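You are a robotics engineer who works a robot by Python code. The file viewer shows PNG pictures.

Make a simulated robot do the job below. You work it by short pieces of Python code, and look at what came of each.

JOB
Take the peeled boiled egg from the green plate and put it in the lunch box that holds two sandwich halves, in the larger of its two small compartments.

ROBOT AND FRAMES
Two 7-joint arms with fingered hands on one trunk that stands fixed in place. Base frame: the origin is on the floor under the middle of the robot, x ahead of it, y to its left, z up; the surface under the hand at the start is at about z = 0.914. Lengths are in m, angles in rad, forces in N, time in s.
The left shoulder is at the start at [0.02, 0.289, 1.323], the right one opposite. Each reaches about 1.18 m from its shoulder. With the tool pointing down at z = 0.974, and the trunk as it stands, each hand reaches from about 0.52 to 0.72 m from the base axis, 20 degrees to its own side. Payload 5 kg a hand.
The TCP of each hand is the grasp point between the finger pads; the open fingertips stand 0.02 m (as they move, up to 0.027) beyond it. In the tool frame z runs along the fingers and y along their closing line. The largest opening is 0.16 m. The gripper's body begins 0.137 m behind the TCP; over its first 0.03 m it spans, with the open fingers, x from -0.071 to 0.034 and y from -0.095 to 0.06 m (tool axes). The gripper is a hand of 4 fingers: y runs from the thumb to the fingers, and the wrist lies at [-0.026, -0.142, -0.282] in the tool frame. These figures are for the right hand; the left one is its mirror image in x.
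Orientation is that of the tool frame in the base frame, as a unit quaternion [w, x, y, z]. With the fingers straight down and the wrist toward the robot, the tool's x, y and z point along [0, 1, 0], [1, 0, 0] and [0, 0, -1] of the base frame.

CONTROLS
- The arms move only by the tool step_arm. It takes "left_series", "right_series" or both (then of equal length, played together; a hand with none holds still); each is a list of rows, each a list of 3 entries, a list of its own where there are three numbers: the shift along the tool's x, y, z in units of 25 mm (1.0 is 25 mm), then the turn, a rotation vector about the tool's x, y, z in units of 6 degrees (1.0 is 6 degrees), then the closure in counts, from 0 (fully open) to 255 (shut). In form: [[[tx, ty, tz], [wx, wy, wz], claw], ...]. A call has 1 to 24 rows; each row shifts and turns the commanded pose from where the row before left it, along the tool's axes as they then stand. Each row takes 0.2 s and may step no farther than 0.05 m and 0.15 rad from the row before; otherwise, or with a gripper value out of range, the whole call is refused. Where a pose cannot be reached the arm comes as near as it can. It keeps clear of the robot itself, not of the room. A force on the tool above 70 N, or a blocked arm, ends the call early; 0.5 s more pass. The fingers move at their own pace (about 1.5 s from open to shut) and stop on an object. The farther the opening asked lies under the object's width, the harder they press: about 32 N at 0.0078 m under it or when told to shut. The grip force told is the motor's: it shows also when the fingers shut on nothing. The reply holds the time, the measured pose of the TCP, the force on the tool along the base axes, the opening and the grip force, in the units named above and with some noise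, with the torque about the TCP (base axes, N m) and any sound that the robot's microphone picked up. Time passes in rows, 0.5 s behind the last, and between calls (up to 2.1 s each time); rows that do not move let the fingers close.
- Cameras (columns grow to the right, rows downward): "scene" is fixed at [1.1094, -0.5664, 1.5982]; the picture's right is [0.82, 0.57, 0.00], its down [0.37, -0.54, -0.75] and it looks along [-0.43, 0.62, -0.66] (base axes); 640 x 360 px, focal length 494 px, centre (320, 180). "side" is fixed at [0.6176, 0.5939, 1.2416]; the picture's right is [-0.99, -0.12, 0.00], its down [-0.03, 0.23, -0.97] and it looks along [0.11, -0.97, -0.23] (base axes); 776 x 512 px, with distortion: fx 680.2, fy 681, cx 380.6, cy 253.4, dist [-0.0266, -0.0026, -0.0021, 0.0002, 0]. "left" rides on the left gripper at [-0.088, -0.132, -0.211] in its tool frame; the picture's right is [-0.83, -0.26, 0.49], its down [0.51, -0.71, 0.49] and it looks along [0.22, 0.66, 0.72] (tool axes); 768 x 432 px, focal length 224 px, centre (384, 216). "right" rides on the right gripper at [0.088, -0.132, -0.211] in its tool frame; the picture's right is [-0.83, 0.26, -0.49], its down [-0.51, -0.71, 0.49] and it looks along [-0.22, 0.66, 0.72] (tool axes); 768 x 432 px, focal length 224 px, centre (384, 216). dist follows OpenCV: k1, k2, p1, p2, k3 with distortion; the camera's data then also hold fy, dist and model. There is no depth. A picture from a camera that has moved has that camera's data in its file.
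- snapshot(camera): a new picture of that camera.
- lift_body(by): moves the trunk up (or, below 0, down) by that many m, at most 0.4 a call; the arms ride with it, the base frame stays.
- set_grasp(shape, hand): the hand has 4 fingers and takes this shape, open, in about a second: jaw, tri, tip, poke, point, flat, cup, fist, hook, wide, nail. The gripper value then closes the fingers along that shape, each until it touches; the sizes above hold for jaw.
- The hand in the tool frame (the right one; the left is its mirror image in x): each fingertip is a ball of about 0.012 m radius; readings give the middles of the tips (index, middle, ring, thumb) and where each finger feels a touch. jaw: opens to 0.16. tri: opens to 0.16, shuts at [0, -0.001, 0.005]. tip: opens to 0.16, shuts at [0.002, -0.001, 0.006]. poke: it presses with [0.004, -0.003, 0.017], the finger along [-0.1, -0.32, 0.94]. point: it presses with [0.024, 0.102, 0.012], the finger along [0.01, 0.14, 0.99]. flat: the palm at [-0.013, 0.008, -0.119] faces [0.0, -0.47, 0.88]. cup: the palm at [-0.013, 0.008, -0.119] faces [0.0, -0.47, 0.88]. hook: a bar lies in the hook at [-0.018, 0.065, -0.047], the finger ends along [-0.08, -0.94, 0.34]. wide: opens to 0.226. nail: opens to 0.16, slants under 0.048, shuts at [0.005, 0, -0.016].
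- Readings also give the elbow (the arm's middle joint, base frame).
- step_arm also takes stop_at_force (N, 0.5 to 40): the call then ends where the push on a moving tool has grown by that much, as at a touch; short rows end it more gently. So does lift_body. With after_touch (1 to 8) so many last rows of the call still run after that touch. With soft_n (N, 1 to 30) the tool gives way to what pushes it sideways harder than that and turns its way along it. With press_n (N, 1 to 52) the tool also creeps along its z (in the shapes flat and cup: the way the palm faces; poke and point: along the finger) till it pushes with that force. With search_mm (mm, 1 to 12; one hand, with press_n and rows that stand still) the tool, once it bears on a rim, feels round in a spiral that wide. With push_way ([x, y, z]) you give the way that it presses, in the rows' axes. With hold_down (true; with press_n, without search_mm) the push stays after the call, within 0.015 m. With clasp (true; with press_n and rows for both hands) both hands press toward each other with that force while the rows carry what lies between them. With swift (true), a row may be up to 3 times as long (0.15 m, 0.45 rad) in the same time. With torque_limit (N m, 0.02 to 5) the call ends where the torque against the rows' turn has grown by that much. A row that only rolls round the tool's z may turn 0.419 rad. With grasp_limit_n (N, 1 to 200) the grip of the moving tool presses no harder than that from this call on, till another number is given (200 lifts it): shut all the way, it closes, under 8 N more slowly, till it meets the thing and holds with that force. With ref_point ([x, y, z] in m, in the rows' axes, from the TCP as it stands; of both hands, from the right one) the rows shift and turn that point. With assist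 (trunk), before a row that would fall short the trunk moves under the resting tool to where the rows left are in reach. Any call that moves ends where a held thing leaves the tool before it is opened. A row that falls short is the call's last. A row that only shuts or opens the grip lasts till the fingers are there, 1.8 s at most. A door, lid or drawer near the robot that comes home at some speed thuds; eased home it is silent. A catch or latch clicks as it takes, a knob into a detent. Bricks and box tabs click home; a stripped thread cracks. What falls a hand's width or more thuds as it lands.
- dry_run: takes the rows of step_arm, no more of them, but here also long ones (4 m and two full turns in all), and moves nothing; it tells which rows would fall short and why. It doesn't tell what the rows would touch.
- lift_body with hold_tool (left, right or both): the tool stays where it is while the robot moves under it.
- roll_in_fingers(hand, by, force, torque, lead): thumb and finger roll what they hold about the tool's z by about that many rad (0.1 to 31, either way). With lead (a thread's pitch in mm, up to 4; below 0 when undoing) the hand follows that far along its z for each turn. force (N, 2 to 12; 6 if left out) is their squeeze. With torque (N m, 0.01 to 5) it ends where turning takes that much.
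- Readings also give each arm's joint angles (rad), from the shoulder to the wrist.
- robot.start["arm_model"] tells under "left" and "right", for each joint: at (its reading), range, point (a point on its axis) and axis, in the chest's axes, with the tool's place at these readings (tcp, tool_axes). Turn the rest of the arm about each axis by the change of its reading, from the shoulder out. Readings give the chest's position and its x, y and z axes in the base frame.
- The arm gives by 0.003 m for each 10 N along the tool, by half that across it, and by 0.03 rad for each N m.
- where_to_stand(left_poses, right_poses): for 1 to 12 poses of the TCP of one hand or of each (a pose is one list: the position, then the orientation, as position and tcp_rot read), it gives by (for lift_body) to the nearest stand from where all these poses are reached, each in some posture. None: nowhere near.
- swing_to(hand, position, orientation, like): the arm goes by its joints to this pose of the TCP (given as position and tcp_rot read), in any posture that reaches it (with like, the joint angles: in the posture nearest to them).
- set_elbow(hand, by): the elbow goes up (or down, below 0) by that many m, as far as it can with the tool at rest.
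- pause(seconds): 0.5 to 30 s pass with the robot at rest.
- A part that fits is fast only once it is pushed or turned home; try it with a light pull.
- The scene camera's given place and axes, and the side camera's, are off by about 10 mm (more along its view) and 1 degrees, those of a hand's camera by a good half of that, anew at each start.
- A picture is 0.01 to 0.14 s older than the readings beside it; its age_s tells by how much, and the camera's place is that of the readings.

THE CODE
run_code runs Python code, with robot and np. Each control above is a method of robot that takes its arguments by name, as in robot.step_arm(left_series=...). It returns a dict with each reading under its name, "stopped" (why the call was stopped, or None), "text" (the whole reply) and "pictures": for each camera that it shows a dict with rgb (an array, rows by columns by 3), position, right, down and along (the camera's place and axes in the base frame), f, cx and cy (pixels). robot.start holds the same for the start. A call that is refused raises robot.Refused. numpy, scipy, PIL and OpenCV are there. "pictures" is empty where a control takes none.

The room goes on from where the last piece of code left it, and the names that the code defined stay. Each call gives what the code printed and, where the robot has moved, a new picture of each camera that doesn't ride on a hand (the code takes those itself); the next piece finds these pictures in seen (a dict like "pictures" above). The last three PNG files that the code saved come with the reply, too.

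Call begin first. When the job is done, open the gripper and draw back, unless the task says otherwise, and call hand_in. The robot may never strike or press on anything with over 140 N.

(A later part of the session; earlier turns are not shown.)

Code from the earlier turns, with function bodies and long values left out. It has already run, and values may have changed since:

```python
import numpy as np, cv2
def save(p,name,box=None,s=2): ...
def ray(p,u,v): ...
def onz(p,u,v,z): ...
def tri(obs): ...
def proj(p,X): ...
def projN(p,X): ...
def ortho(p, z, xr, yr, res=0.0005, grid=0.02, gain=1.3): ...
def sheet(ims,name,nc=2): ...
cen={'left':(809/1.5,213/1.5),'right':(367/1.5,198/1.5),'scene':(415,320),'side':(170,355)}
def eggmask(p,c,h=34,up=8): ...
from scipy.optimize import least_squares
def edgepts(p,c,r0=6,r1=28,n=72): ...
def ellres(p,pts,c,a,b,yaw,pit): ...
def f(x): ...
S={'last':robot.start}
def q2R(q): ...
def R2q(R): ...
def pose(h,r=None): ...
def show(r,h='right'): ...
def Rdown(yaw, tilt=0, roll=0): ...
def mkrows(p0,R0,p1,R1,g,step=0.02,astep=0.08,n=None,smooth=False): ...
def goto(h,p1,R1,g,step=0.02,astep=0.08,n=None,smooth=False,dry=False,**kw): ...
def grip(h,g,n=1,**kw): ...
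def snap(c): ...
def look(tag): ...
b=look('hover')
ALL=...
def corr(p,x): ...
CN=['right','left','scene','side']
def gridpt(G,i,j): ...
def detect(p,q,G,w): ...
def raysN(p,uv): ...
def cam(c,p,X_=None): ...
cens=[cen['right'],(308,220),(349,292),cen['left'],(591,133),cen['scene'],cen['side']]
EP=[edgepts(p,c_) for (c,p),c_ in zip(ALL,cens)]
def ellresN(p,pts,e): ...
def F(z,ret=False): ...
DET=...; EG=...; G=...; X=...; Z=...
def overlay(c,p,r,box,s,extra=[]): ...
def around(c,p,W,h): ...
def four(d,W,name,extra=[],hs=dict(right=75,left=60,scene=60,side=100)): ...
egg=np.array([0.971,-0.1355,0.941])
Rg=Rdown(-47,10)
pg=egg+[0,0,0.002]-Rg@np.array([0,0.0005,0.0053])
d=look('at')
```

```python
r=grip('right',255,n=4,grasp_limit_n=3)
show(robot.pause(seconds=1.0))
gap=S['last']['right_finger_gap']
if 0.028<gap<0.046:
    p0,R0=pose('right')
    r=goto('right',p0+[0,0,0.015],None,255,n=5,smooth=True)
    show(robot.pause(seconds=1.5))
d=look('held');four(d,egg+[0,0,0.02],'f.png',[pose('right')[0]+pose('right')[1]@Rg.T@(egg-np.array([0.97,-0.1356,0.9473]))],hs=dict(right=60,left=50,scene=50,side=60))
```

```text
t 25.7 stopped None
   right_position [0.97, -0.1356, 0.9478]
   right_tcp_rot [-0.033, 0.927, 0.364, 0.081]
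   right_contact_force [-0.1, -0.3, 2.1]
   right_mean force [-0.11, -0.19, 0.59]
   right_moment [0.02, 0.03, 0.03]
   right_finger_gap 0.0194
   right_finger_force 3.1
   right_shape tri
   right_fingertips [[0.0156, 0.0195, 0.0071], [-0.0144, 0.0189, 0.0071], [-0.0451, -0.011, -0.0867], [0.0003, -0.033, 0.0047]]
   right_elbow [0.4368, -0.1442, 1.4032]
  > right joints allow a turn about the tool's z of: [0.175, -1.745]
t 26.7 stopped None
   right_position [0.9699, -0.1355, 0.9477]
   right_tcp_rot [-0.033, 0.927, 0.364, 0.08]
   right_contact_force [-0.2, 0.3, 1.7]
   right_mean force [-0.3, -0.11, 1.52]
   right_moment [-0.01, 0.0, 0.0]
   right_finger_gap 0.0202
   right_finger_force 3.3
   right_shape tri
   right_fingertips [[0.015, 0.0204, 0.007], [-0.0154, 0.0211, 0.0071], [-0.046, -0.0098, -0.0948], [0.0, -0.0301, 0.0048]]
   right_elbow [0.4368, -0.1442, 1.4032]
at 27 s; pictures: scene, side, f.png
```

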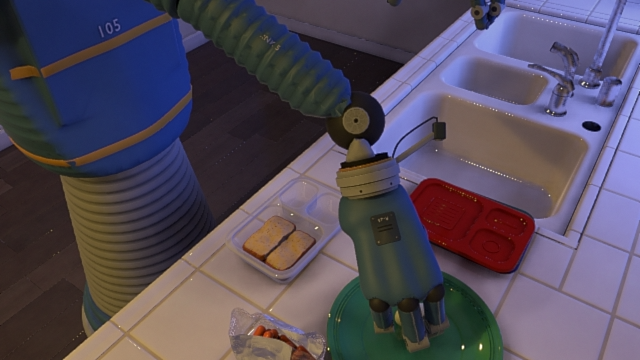

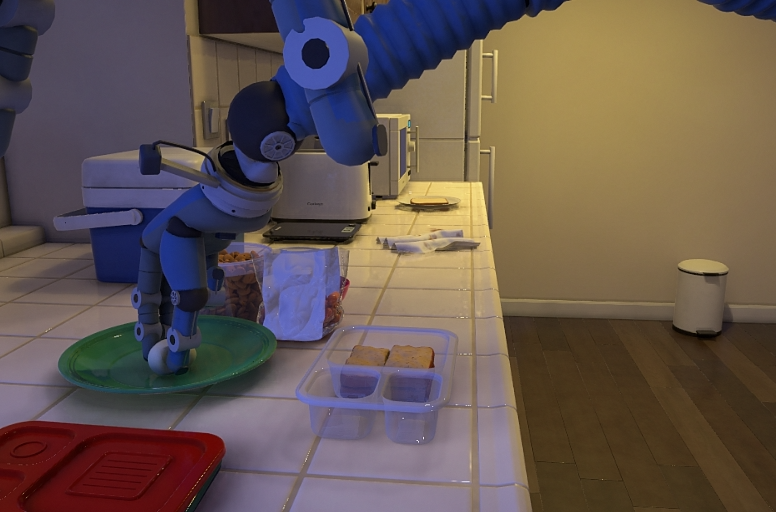

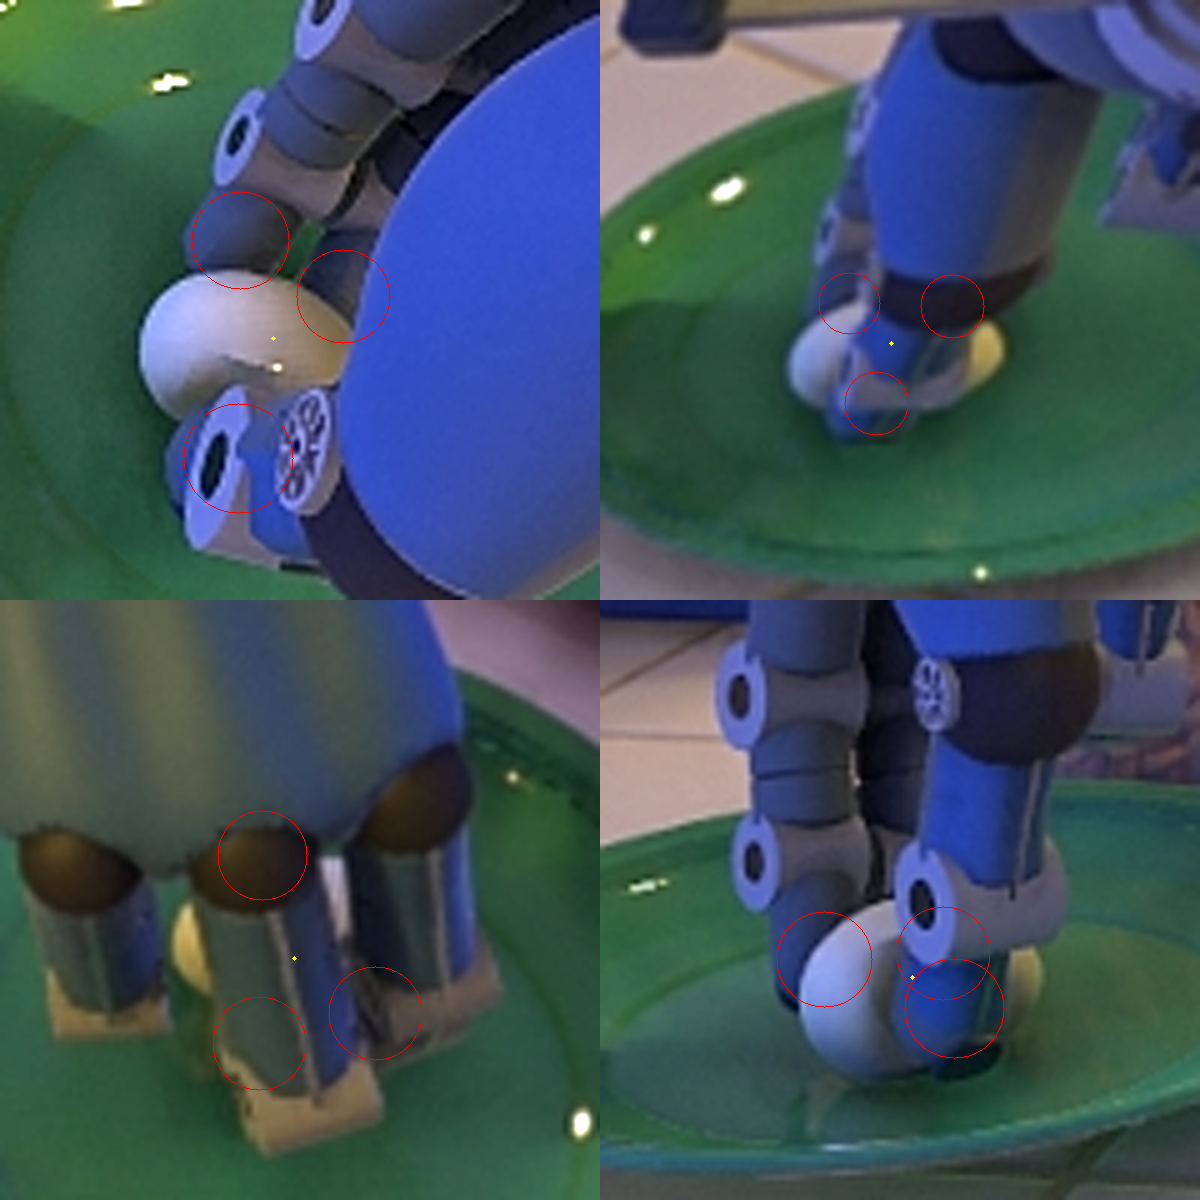

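```python
r=grip('right',255,n=3,grasp_limit_n=1.5)
show(robot.pause(seconds=0.5))
d=look('held');four(d,egg+[0,0,0.02],'f.png',[egg],hs=dict(right=60,left=50,scene=50,side=60))
```

```text
t 27.6 stopped None
   right_position [0.9699, -0.1356, 0.9477]
   right_tcp_rot [-0.033, 0.927, 0.364, 0.08]
   right_contact_force [-0.3, -0.7, 0.8]
   right_mean force [0.12, -0.06, 1.16]
   right_moment [0.0, -0.04, 0.02]
   right_finger_gap 0.0202
   right_finger_force 1.5
   right_shape tri
   right_fingertips [[0.0168, 0.0193, 0.0067], [-0.0154, 0.0211, 0.0071], [-0.0449, -0.0099, -0.0932], [0.0005, -0.0313, 0.0052]]
   right_elbow [0.4368, -0.1442, 1.4032]
  > right joints allow a turn about the tool's z of: [0.175, -1.745]
t 28.1 stopped None
   right_position [0.9699, -0.1356, 0.9477]
   right_tcp_rot [-0.033, 0.927, 0.364, 0.08]
   right_contact_force [-0.9, -1.2, 1.1]
   right_mean force [0.2, -0.33, 1.18]
   right_moment [0.0, 0.0, 0.01]
   right_finger_gap 0.0203
   right_finger_force 1.2
   right_shape tri
   right_fingertips [[0.0168, 0.0193, 0.0067], [-0.0154, 0.0211, 0.0071], [-0.0443, -0.0095, -0.0916], [0.0005, -0.0313, 0.0052]]
   right_elbow [0.4368, -0.1442, 1.4032]
at 28 s; pictures: scene, side, f.png
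```

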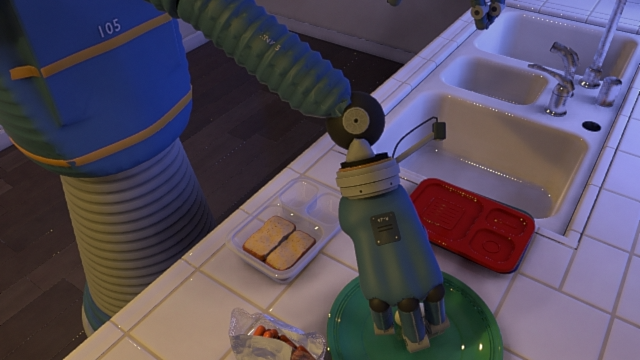

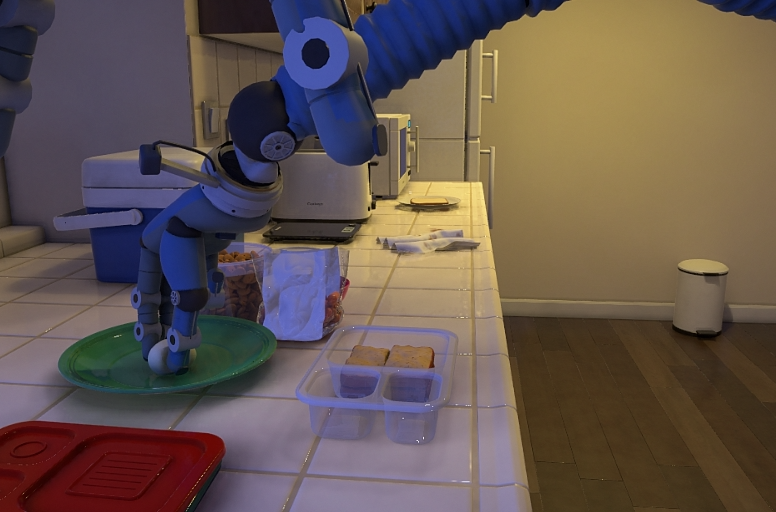

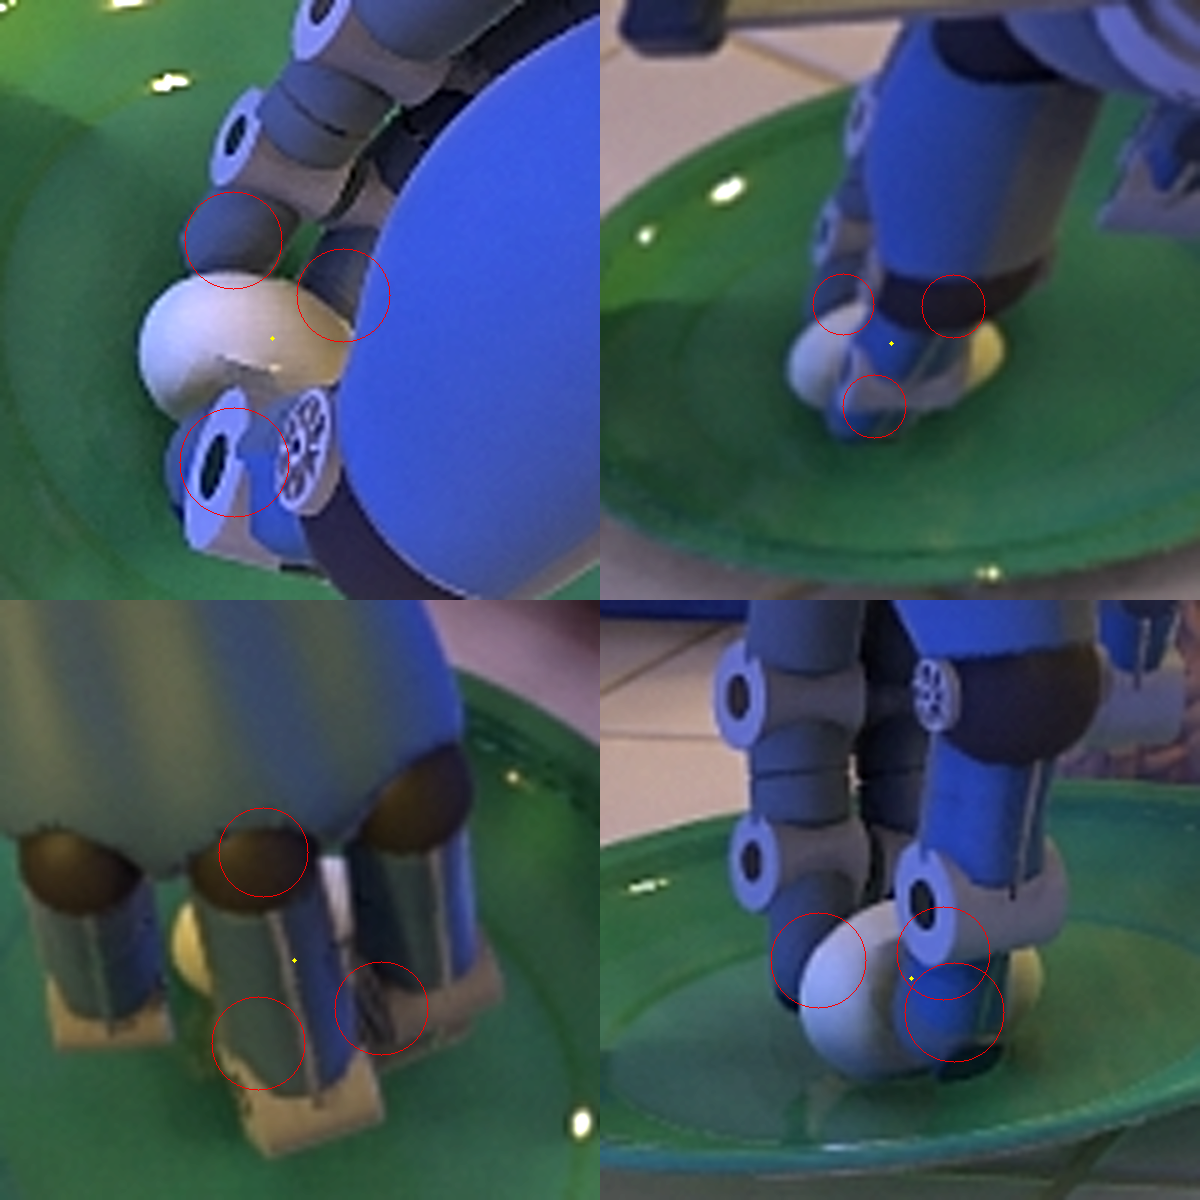

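```python
for g in (210,200,178):
    r=grip('right',g,n=2,grasp_limit_n=1.5)
    if g==200:
        d=look('half');four(d,egg+[0,0,0.02],'f0.png',[egg],hs=dict(right=60,left=50,scene=50,side=60))
show(robot.pause(seconds=1))
d=look('open');four(d,egg+[0,0,0.02],'f.png',[egg],hs=dict(right=60,left=50,scene=50,side=60))
```

```text
t 29.5 stopped None
   right_position [0.9699, -0.1356, 0.9472]
   right_tcp_rot [-0.033, 0.927, 0.364, 0.08]
   right_contact_force [-1.3, 0.3, 0.2]
   right_mean force [0.27, -0.13, 0.8]
   right_moment [-0.04, 0.0, 0.01]
   right_finger_gap 0.0314
   right_finger_force 1.5
   right_shape tri
   right_fingertips [[0.0159, 0.0281, 0.0079], [-0.0163, 0.0278, 0.0065], [-0.0449, -0.0109, -0.0881], [-0.0006, -0.028, 0.0036]]
   right_elbow [0.4377, -0.1457, 1.4048]
  > right joints allow a turn about the tool's z of: [0.175, -1.745]
t 30.4 stopped None
   right_position [0.97, -0.1355, 0.9473]
   right_tcp_rot [-0.033, 0.927, 0.364, 0.08]
   right_contact_force [0.8, 0.5, -0.2]
   right_mean force [0.18, -0.23, 0.17]
   right_moment [0.01, 0.02, -0.03]
   right_finger_gap 0.0332
   right_finger_force 0.0
   right_shape tri
   right_fingertips [[0.0161, 0.0292, 0.0059], [-0.0153, 0.0287, 0.007], [-0.0459, -0.0109, -0.0873], [-0.0002, -0.0309, 0.0047]]
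   right_elbow [0.4377, -0.1457, 1.4048]
  > right joints allow a turn about the tool's z of: [0.175, -1.745]
t 31.4 stopped None
   right_position [0.97, -0.1356, 0.9473]
   right_tcp_rot [-0.033, 0.927, 0.364, 0.08]
   right_contact_force [-0.4, 0.1, -0.5]
   right_mean force [-0.33, 0.06, 0.19]
   right_moment [0.03, 0.0, 0.01]
   right_finger_gap 0.0454
   right_finger_force 0.1
   right_shape tri
   right_fingertips [[0.0158, 0.0353, 0.0069], [-0.0152, 0.0362, 0.0067], [-0.0459, -0.0109, -0.0873], [-0.0004, -0.0376, 0.0046]]
   right_elbow [0.4377, -0.1457, 1.4048]
  > right joints allow a turn about the tool's z of: [0.175, -1.745]
t 32.4 stopped None
   right_position [0.97, -0.1355, 0.9473]
   right_tcp_rot [-0.033, 0.927, 0.364, 0.08]
   right_contact_force [-0.5, 0.0, 0.0]
   right_mean force [0.05, 0.17, 0.25]
   right_moment [0.01, -0.02, -0.01]
   right_finger_gap 0.0454
   right_finger_force 0.1
   right_shape tri
   right_fingertips [[0.0158, 0.0353, 0.0069], [-0.0152, 0.0362, 0.0067], [-0.0459, -0.0109, -0.0873], [-0.0004, -0.0376, 0.0046]]
   right_elbow [0.4377, -0.1457, 1.4048]
at 32 s; pictures: scene, side, f0.png, f.png
```

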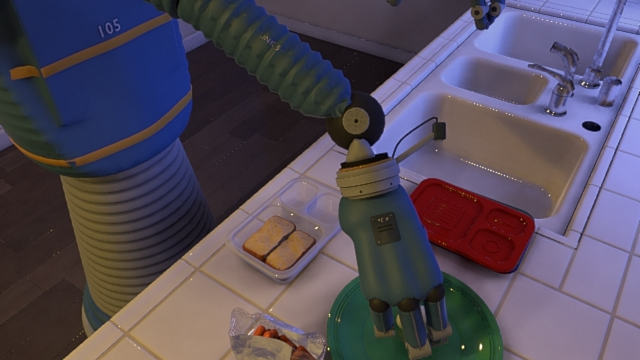

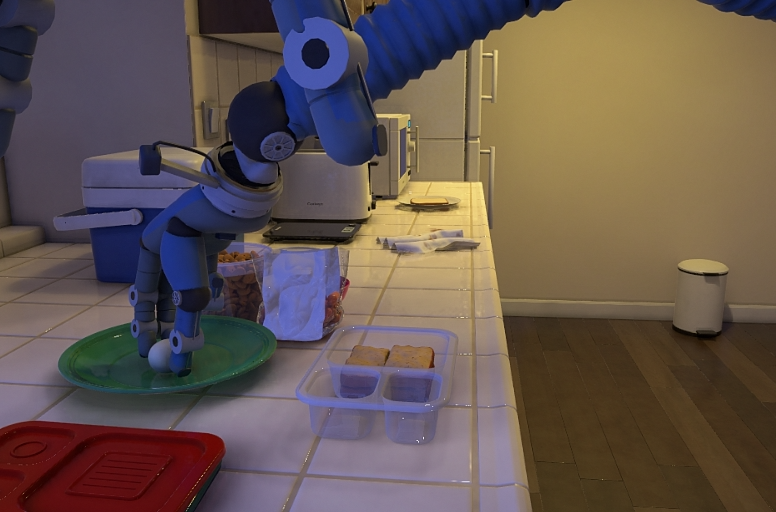

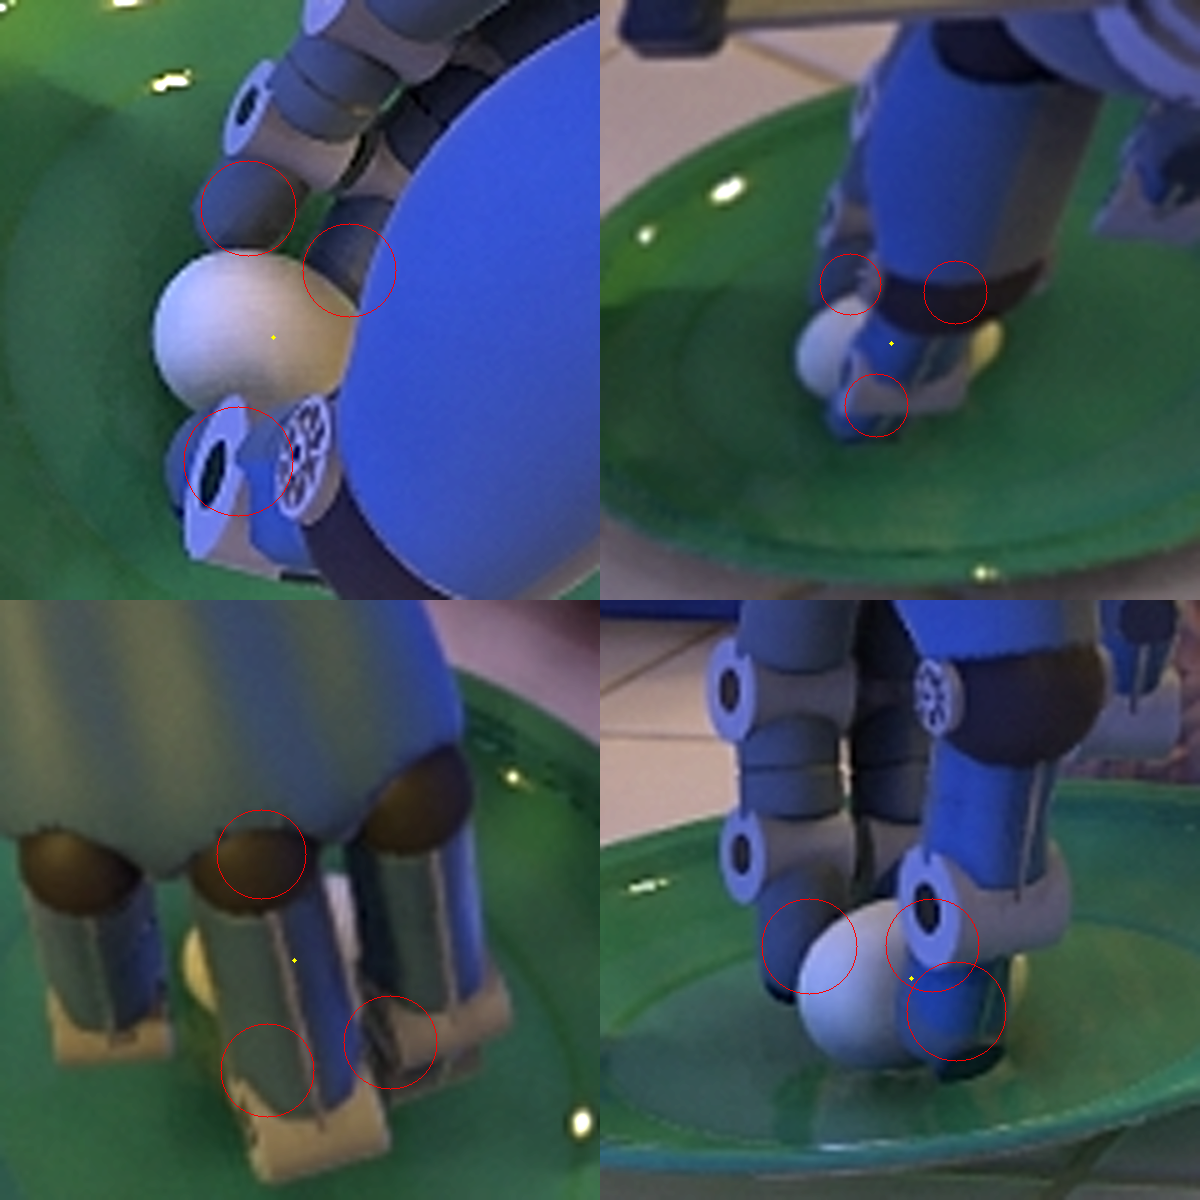

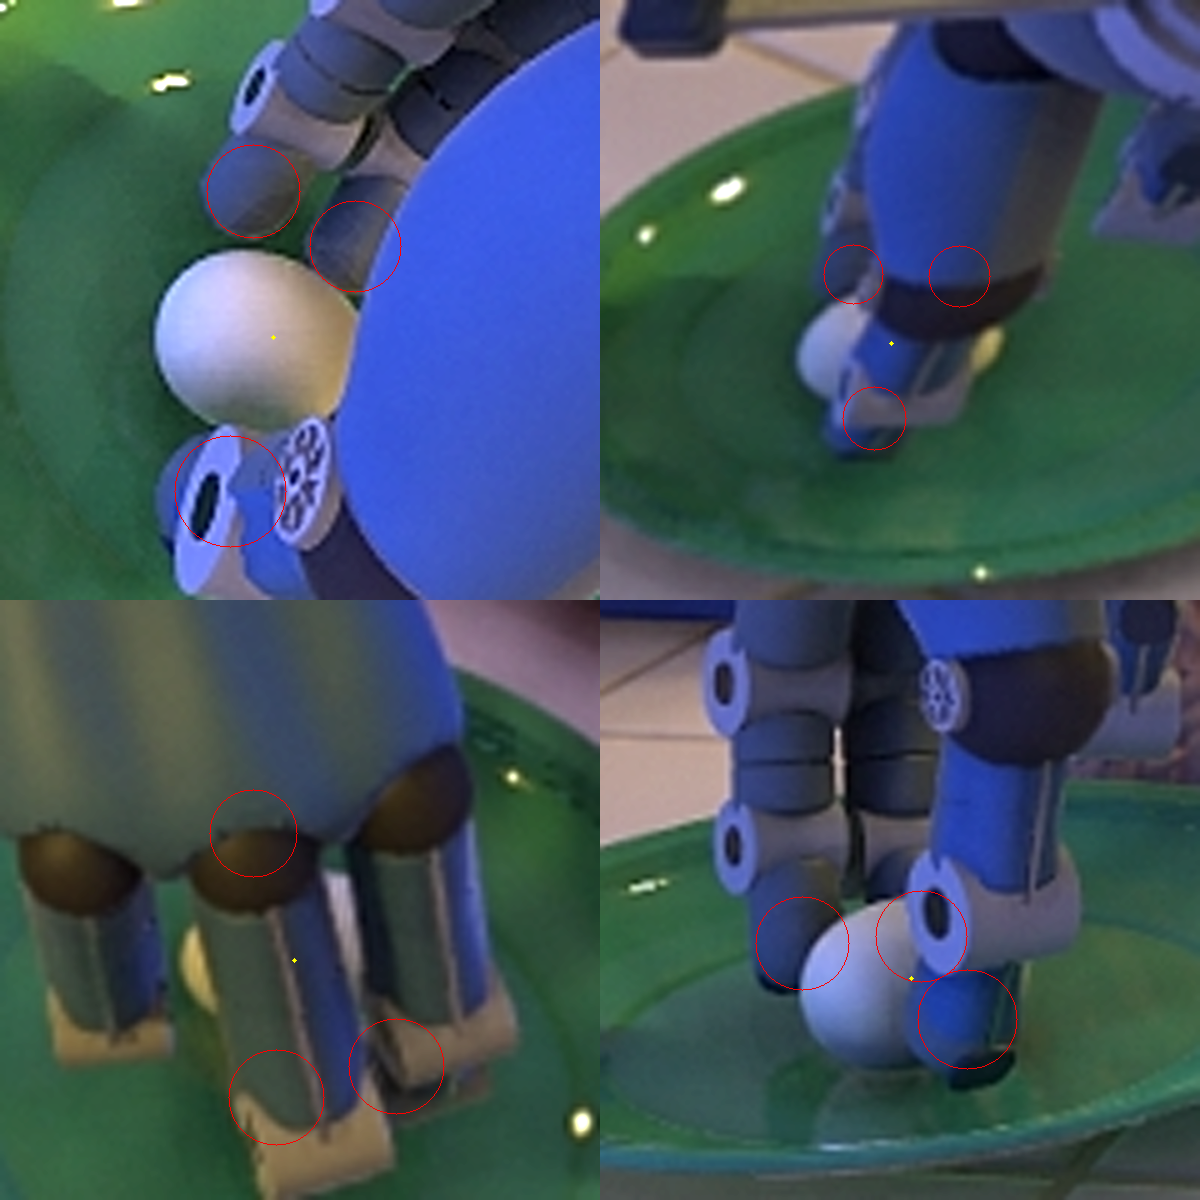

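```python
GH=207
r=grip('right',GH,n=3,grasp_limit_n=2)
p0,R0=pose('right')
r=goto('right',p0+[0,0,0.012],None,GH,n=6,smooth=True)
d=look('lift');four(d,egg+[0,0,0.02],'f0.png',[egg+[0,0,0.012]],hs=dict(right=60,left=50,scene=50,side=60))
show(robot.pause(seconds=3))
d=look('lift2');four(d,egg+[0,0,0.02],'f.png',[egg+[0,0,0.012]],hs=dict(right=60,left=50,scene=50,side=60))
```

```text
t 33.6 stopped None
   right_position [0.9699, -0.1356, 0.9473]
   right_tcp_rot [-0.033, 0.927, 0.364, 0.08]
   right_contact_force [-0.3, 0.6, -0.3]
   right_mean force [0.08, 0.09, -0.02]
   right_moment [0.0, -0.01, -0.03]
   right_finger_gap 0.0342
   right_finger_force 2.4
   right_shape tri
   right_fingertips [[0.0152, 0.0274, 0.0058], [-0.0148, 0.0282, 0.0064], [-0.0453, -0.0109, -0.0913], [-0.0008, -0.0311, 0.0048]]
   right_elbow [0.4377, -0.1457, 1.4048]
  > right joints allow a turn about the tool's z of: [0.175, -1.745]
t 35.3 stopped None
   right_position [0.9696, -0.1352, 0.9589]
   right_tcp_rot [-0.033, 0.927, 0.364, 0.08]
   right_contact_force [0.1, -0.5, -1.0]
   right_moment [0.03, 0.03, 0.02]
   right_finger_gap 0.031
   right_finger_force 2.2
   right_shape tri
   right_fingertips [[0.0153, 0.0251, 0.0059], [-0.0153, 0.028, 0.0064], [-0.0453, -0.0103, -0.093], [0.0005, -0.0299, 0.0052]]
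   right_elbow [0.4342, -0.1435, 1.4158]
  > right joints allow a turn about the tool's z of: [0.175, -1.745]
t 38.3 stopped None
   right_position [0.9697, -0.1353, 0.9588]
   right_tcp_rot [-0.033, 0.927, 0.364, 0.08]
   right_contact_force [-0.3, -0.1, -0.2]
   right_mean force [0.0, 0.13, 0.11]
   right_moment [-0.03, -0.02, 0.01]
   right_finger_gap 0.0296
   right_finger_force 0.4
   right_shape tri
   right_fingertips [[0.0144, 0.025, 0.0061], [-0.0144, 0.0272, 0.0066], [-0.0451, -0.0113, -0.09], [0.0005, -0.0299, 0.0052]]
   right_elbow [0.4342, -0.1435, 1.4158]
at 38 s; pictures: scene, side, f0.png, f.png
```

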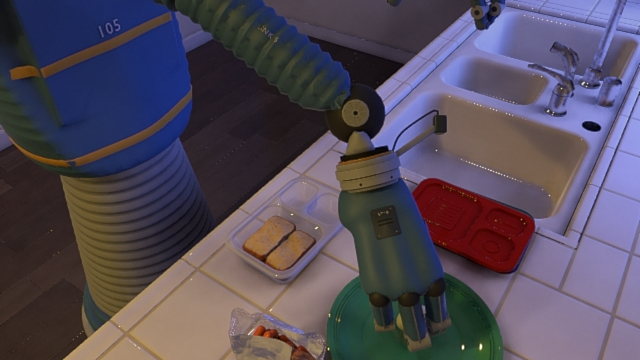

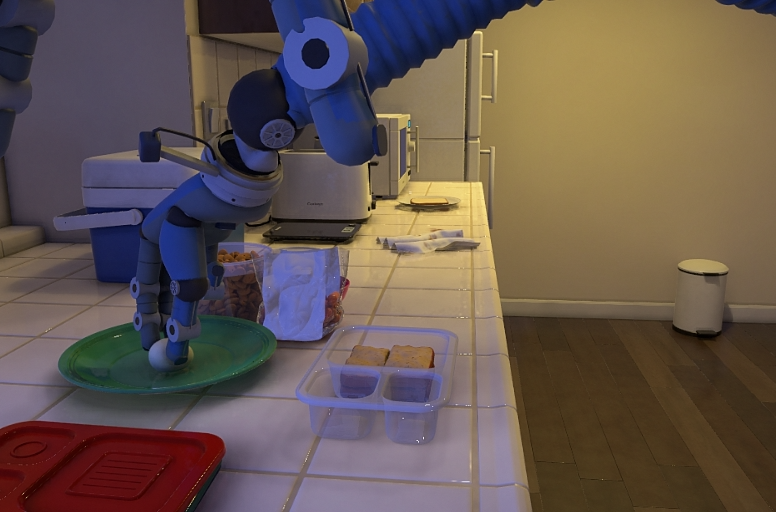

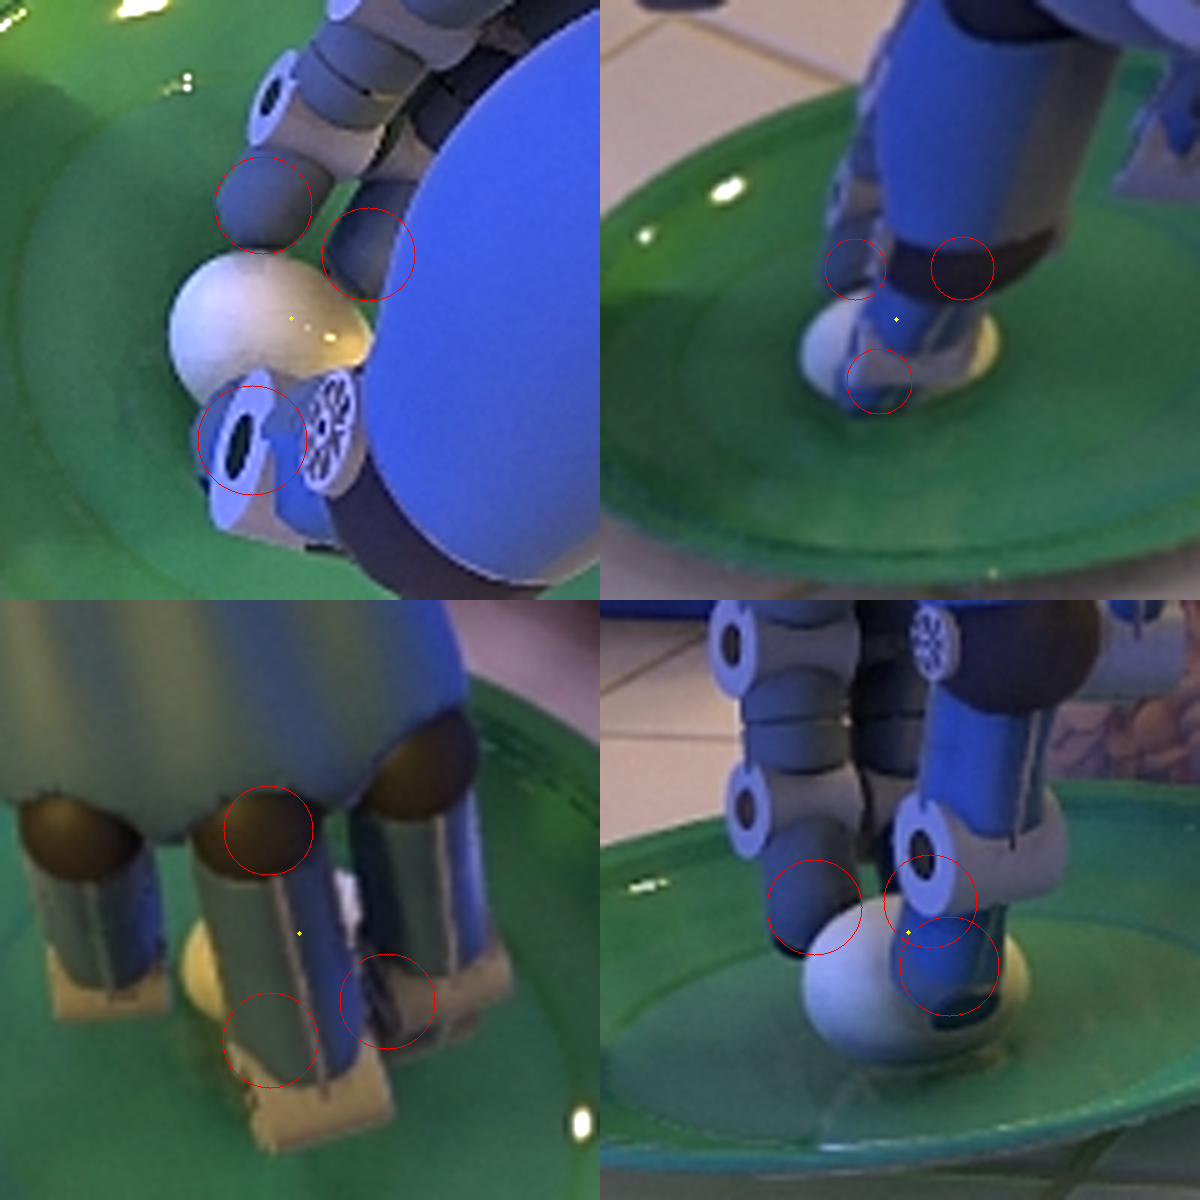

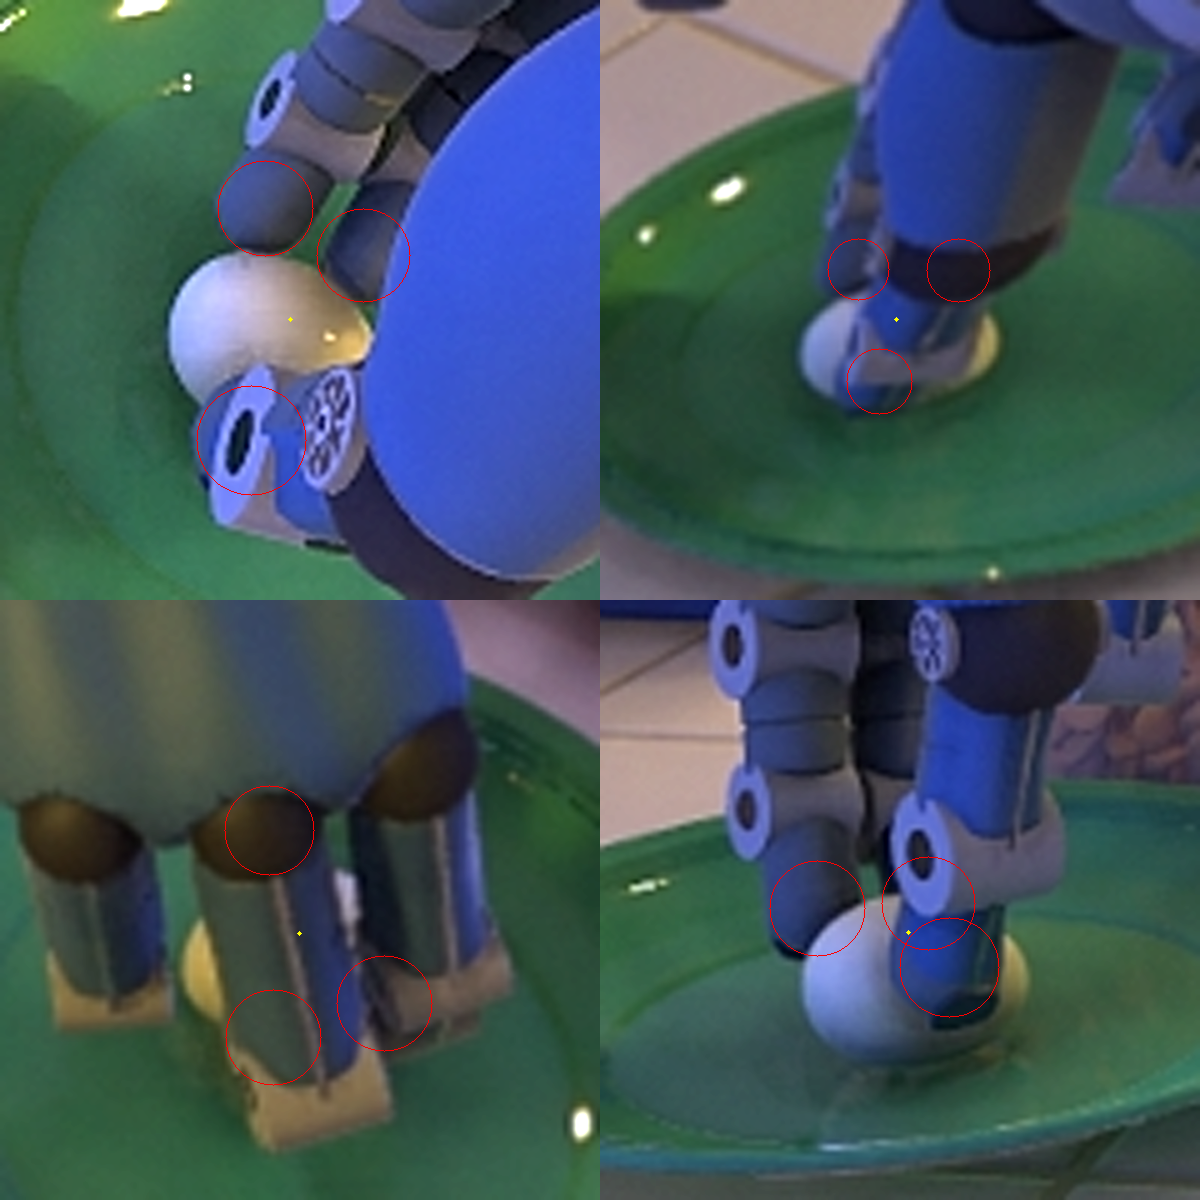

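```python
r=grip('right',175,n=2)
r=goto('right',[0.9695,-0.1350,0.9475],Rg,175,n=4,stop_at_force=3)
for yaw in (-20,0,15):
    print(yaw); goto('right',[0.9705,-0.135,0.940],Rdown(yaw,0),175,n=14,dry=True)
d=look('re');four(d,egg+[0,0,0.02],'f.png',[egg],hs=dict(right=60,left=50,scene=50,side=60))
```

```text
t 39.5 stopped None
   right_position [0.9696, -0.1353, 0.9587]
   right_tcp_rot [-0.033, 0.927, 0.364, 0.08]
   right_contact_force [-0.4, -0.7, -0.4]
   right_mean force [0.04, -0.07, 0.14]
   right_moment [0.01, -0.01, -0.03]
   right_finger_gap 0.048
   right_finger_force 0.0
   right_shape tri
   right_fingertips [[0.0157, 0.0362, 0.0064], [-0.0153, 0.0377, 0.0063], [-0.0451, -0.0108, -0.0876], [0.0002, -0.038, 0.0053]]
   right_elbow [0.4342, -0.1435, 1.4158]
  > right joints allow a turn about the tool's z of: [0.175, -1.745]
t 40.8 stopped None
   right_position [0.9701, -0.136, 0.9483]
   right_tcp_rot [-0.03, 0.925, 0.368, 0.085]
   right_contact_force [-0.6, 0.2, -0.3]
   right_moment [-0.02, -0.02, 0.02]
   right_finger_gap 0.0481
   right_finger_force 0.1
   right_shape tri
   right_fingertips [[0.0157, 0.0362, 0.0064], [-0.0153, 0.0377, 0.0063], [-0.0451, -0.0108, -0.0876], [0.0002, -0.038, 0.0053]]
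   right_elbow [0.4354, -0.1401, 1.4089]
  > right joints allow a turn about the tool's z of: [0.175, -1.745]
-20
every row is in reach
right fingertips at the last pose, as now bent (base frame): [[1.009, -0.133, 0.934], [0.999, -0.161, 0.934], [0.944, -0.173, 1.027], [0.933, -0.121, 0.935]]
0
every row is in reach
right fingertips at the last pose, as now bent (base frame): [[1.006, -0.12, 0.934], [1.006, -0.15, 0.934], [0.958, -0.18, 1.027], [0.93, -0.135, 0.935]]
15
every row is in reach
right fingertips at the last pose, as now bent (base frame): [[1.001, -0.111, 0.934], [1.009, -0.14, 0.934], [0.97, -0.181, 1.027], [0.931, -0.145, 0.935]]
at 41 s; pictures: scene, side, f.png
```

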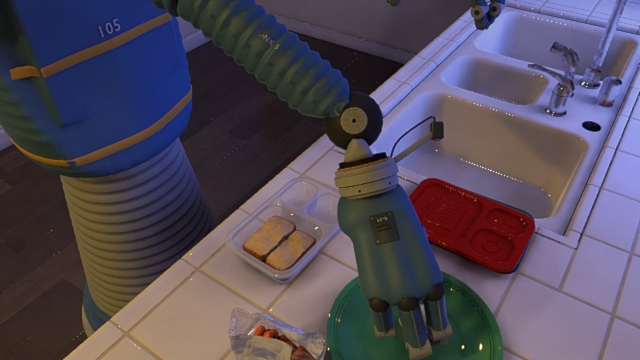

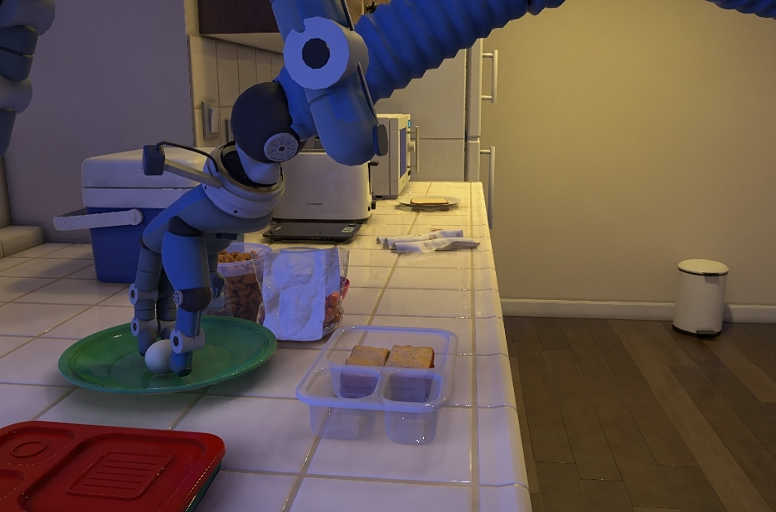

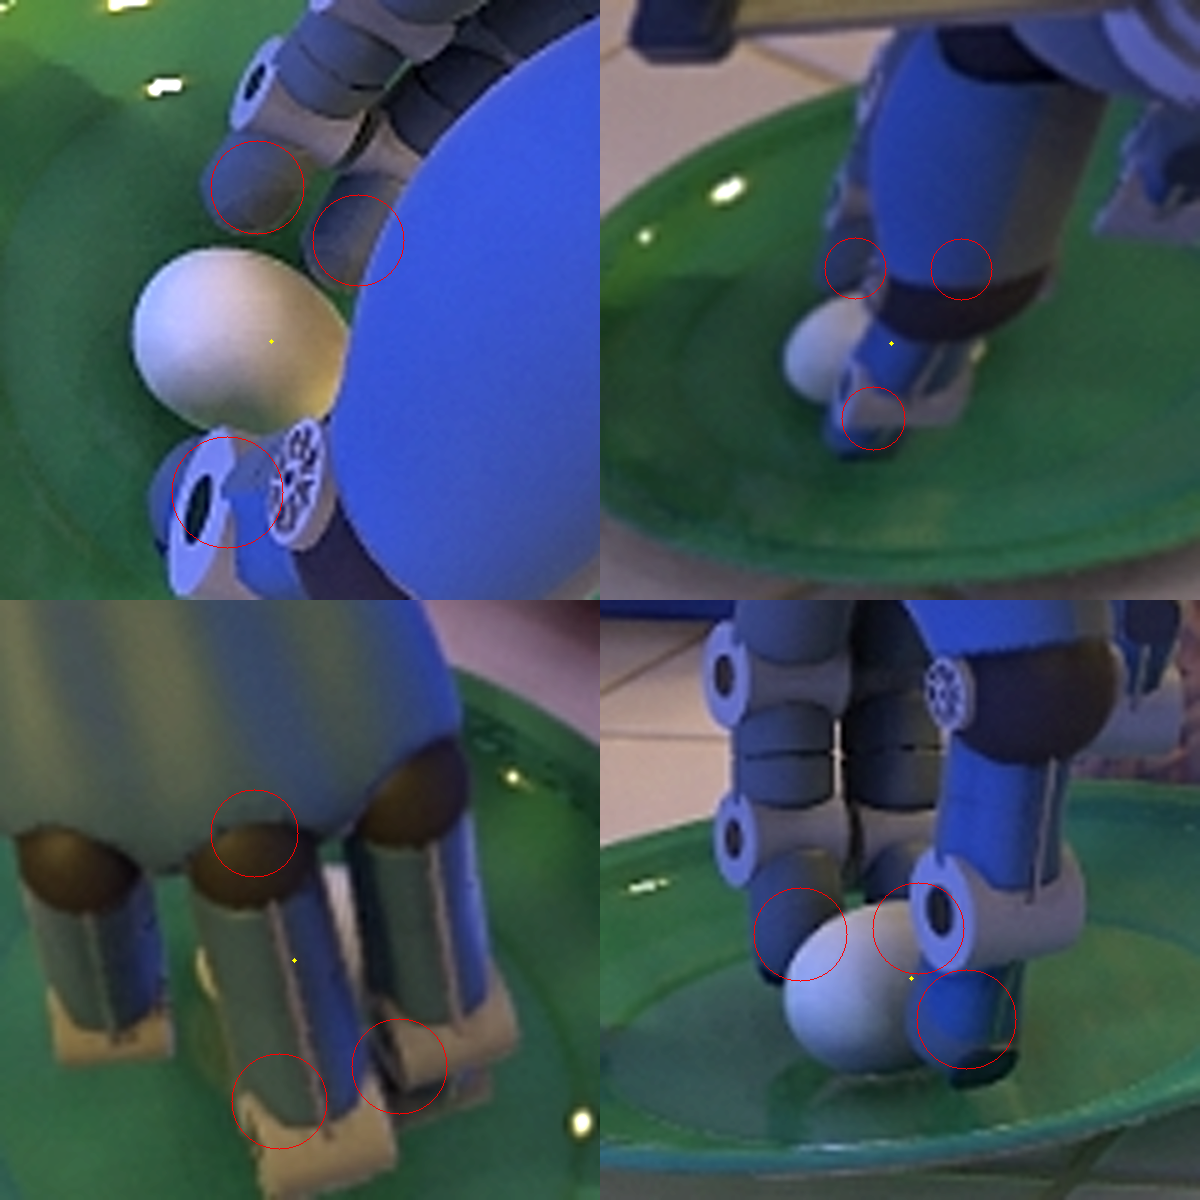

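```python
r=goto('right',[0.9735,-0.1322,0.9468],Rg,175,n=3,stop_at_force=3)
r=grip('right',201,n=2,grasp_limit_n=2)
r=goto('right',[0.9725,-0.1335,0.9465],Rdown(-22,0),201,n=12,smooth=True,stop_at_force=4)
d=look('rot1');four(d,egg+[0,0,0.02],'f0.png',[],hs=dict(right=60,left=50,scene=50,side=60))
```

```text
t 41.8 stopped None
   right_position [0.9734, -0.1302, 0.9468]
   right_tcp_rot [-0.031, 0.928, 0.363, 0.079]
   right_contact_force [-0.3, -0.2, -0.9]
   right_moment [0.02, -0.03, 0.01]
   right_finger_gap 0.0481
   right_finger_force 0.1
   right_shape tri
   right_fingertips [[0.0157, 0.0362, 0.0064], [-0.0153, 0.0377, 0.0063], [-0.0451, -0.0108, -0.0876], [0.0002, -0.038, 0.0053]]
   right_elbow [0.4375, -0.1455, 1.3986]
  > right joints allow a turn about the tool's z of: [0.175, -1.745]
t 43.4 stopped None
   right_position [0.9734, -0.1301, 0.9472]
   right_tcp_rot [-0.03, 0.927, 0.364, 0.08]
   right_contact_force [0.8, -0.2, -0.7]
   right_mean force [-0.18, -0.08, 0.03]
   right_moment [-0.03, 0.04, -0.02]
   right_finger_gap 0.0307
   right_finger_force 1.3
   right_shape tri
   right_fingertips [[0.0152, 0.029, 0.0062], [-0.0147, 0.0295, 0.0076], [-0.0455, -0.011, -0.0911], [0.0005, -0.0296, 0.0054]]
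   right_elbow [0.4375, -0.1455, 1.3986]
  > right joints allow a turn about the tool's z of: [0.175, -1.745]
t 46.2 stopped None
   right_position [0.972, -0.1344, 0.9467]
   right_tcp_rot [-0.003, 0.829, 0.559, -0.001]
   right_contact_force [0.2, 1.0, 1.1]
   right_moment [0.01, 0.07, -0.02]
   right_finger_gap 0.0311
   right_finger_force 0.4
   right_shape tri
   right_fingertips [[0.0156, 0.0276, 0.0065], [-0.0151, 0.0275, 0.0064], [-0.0454, -0.0098, -0.0888], [0.0005, -0.0296, 0.0054]]
   right_elbow [0.4506, -0.1811, 1.4024]
  > right joints allow a turn about the tool's z of: [0.349, -1.047]
at 46 s; pictures: scene, side, f0.png
```

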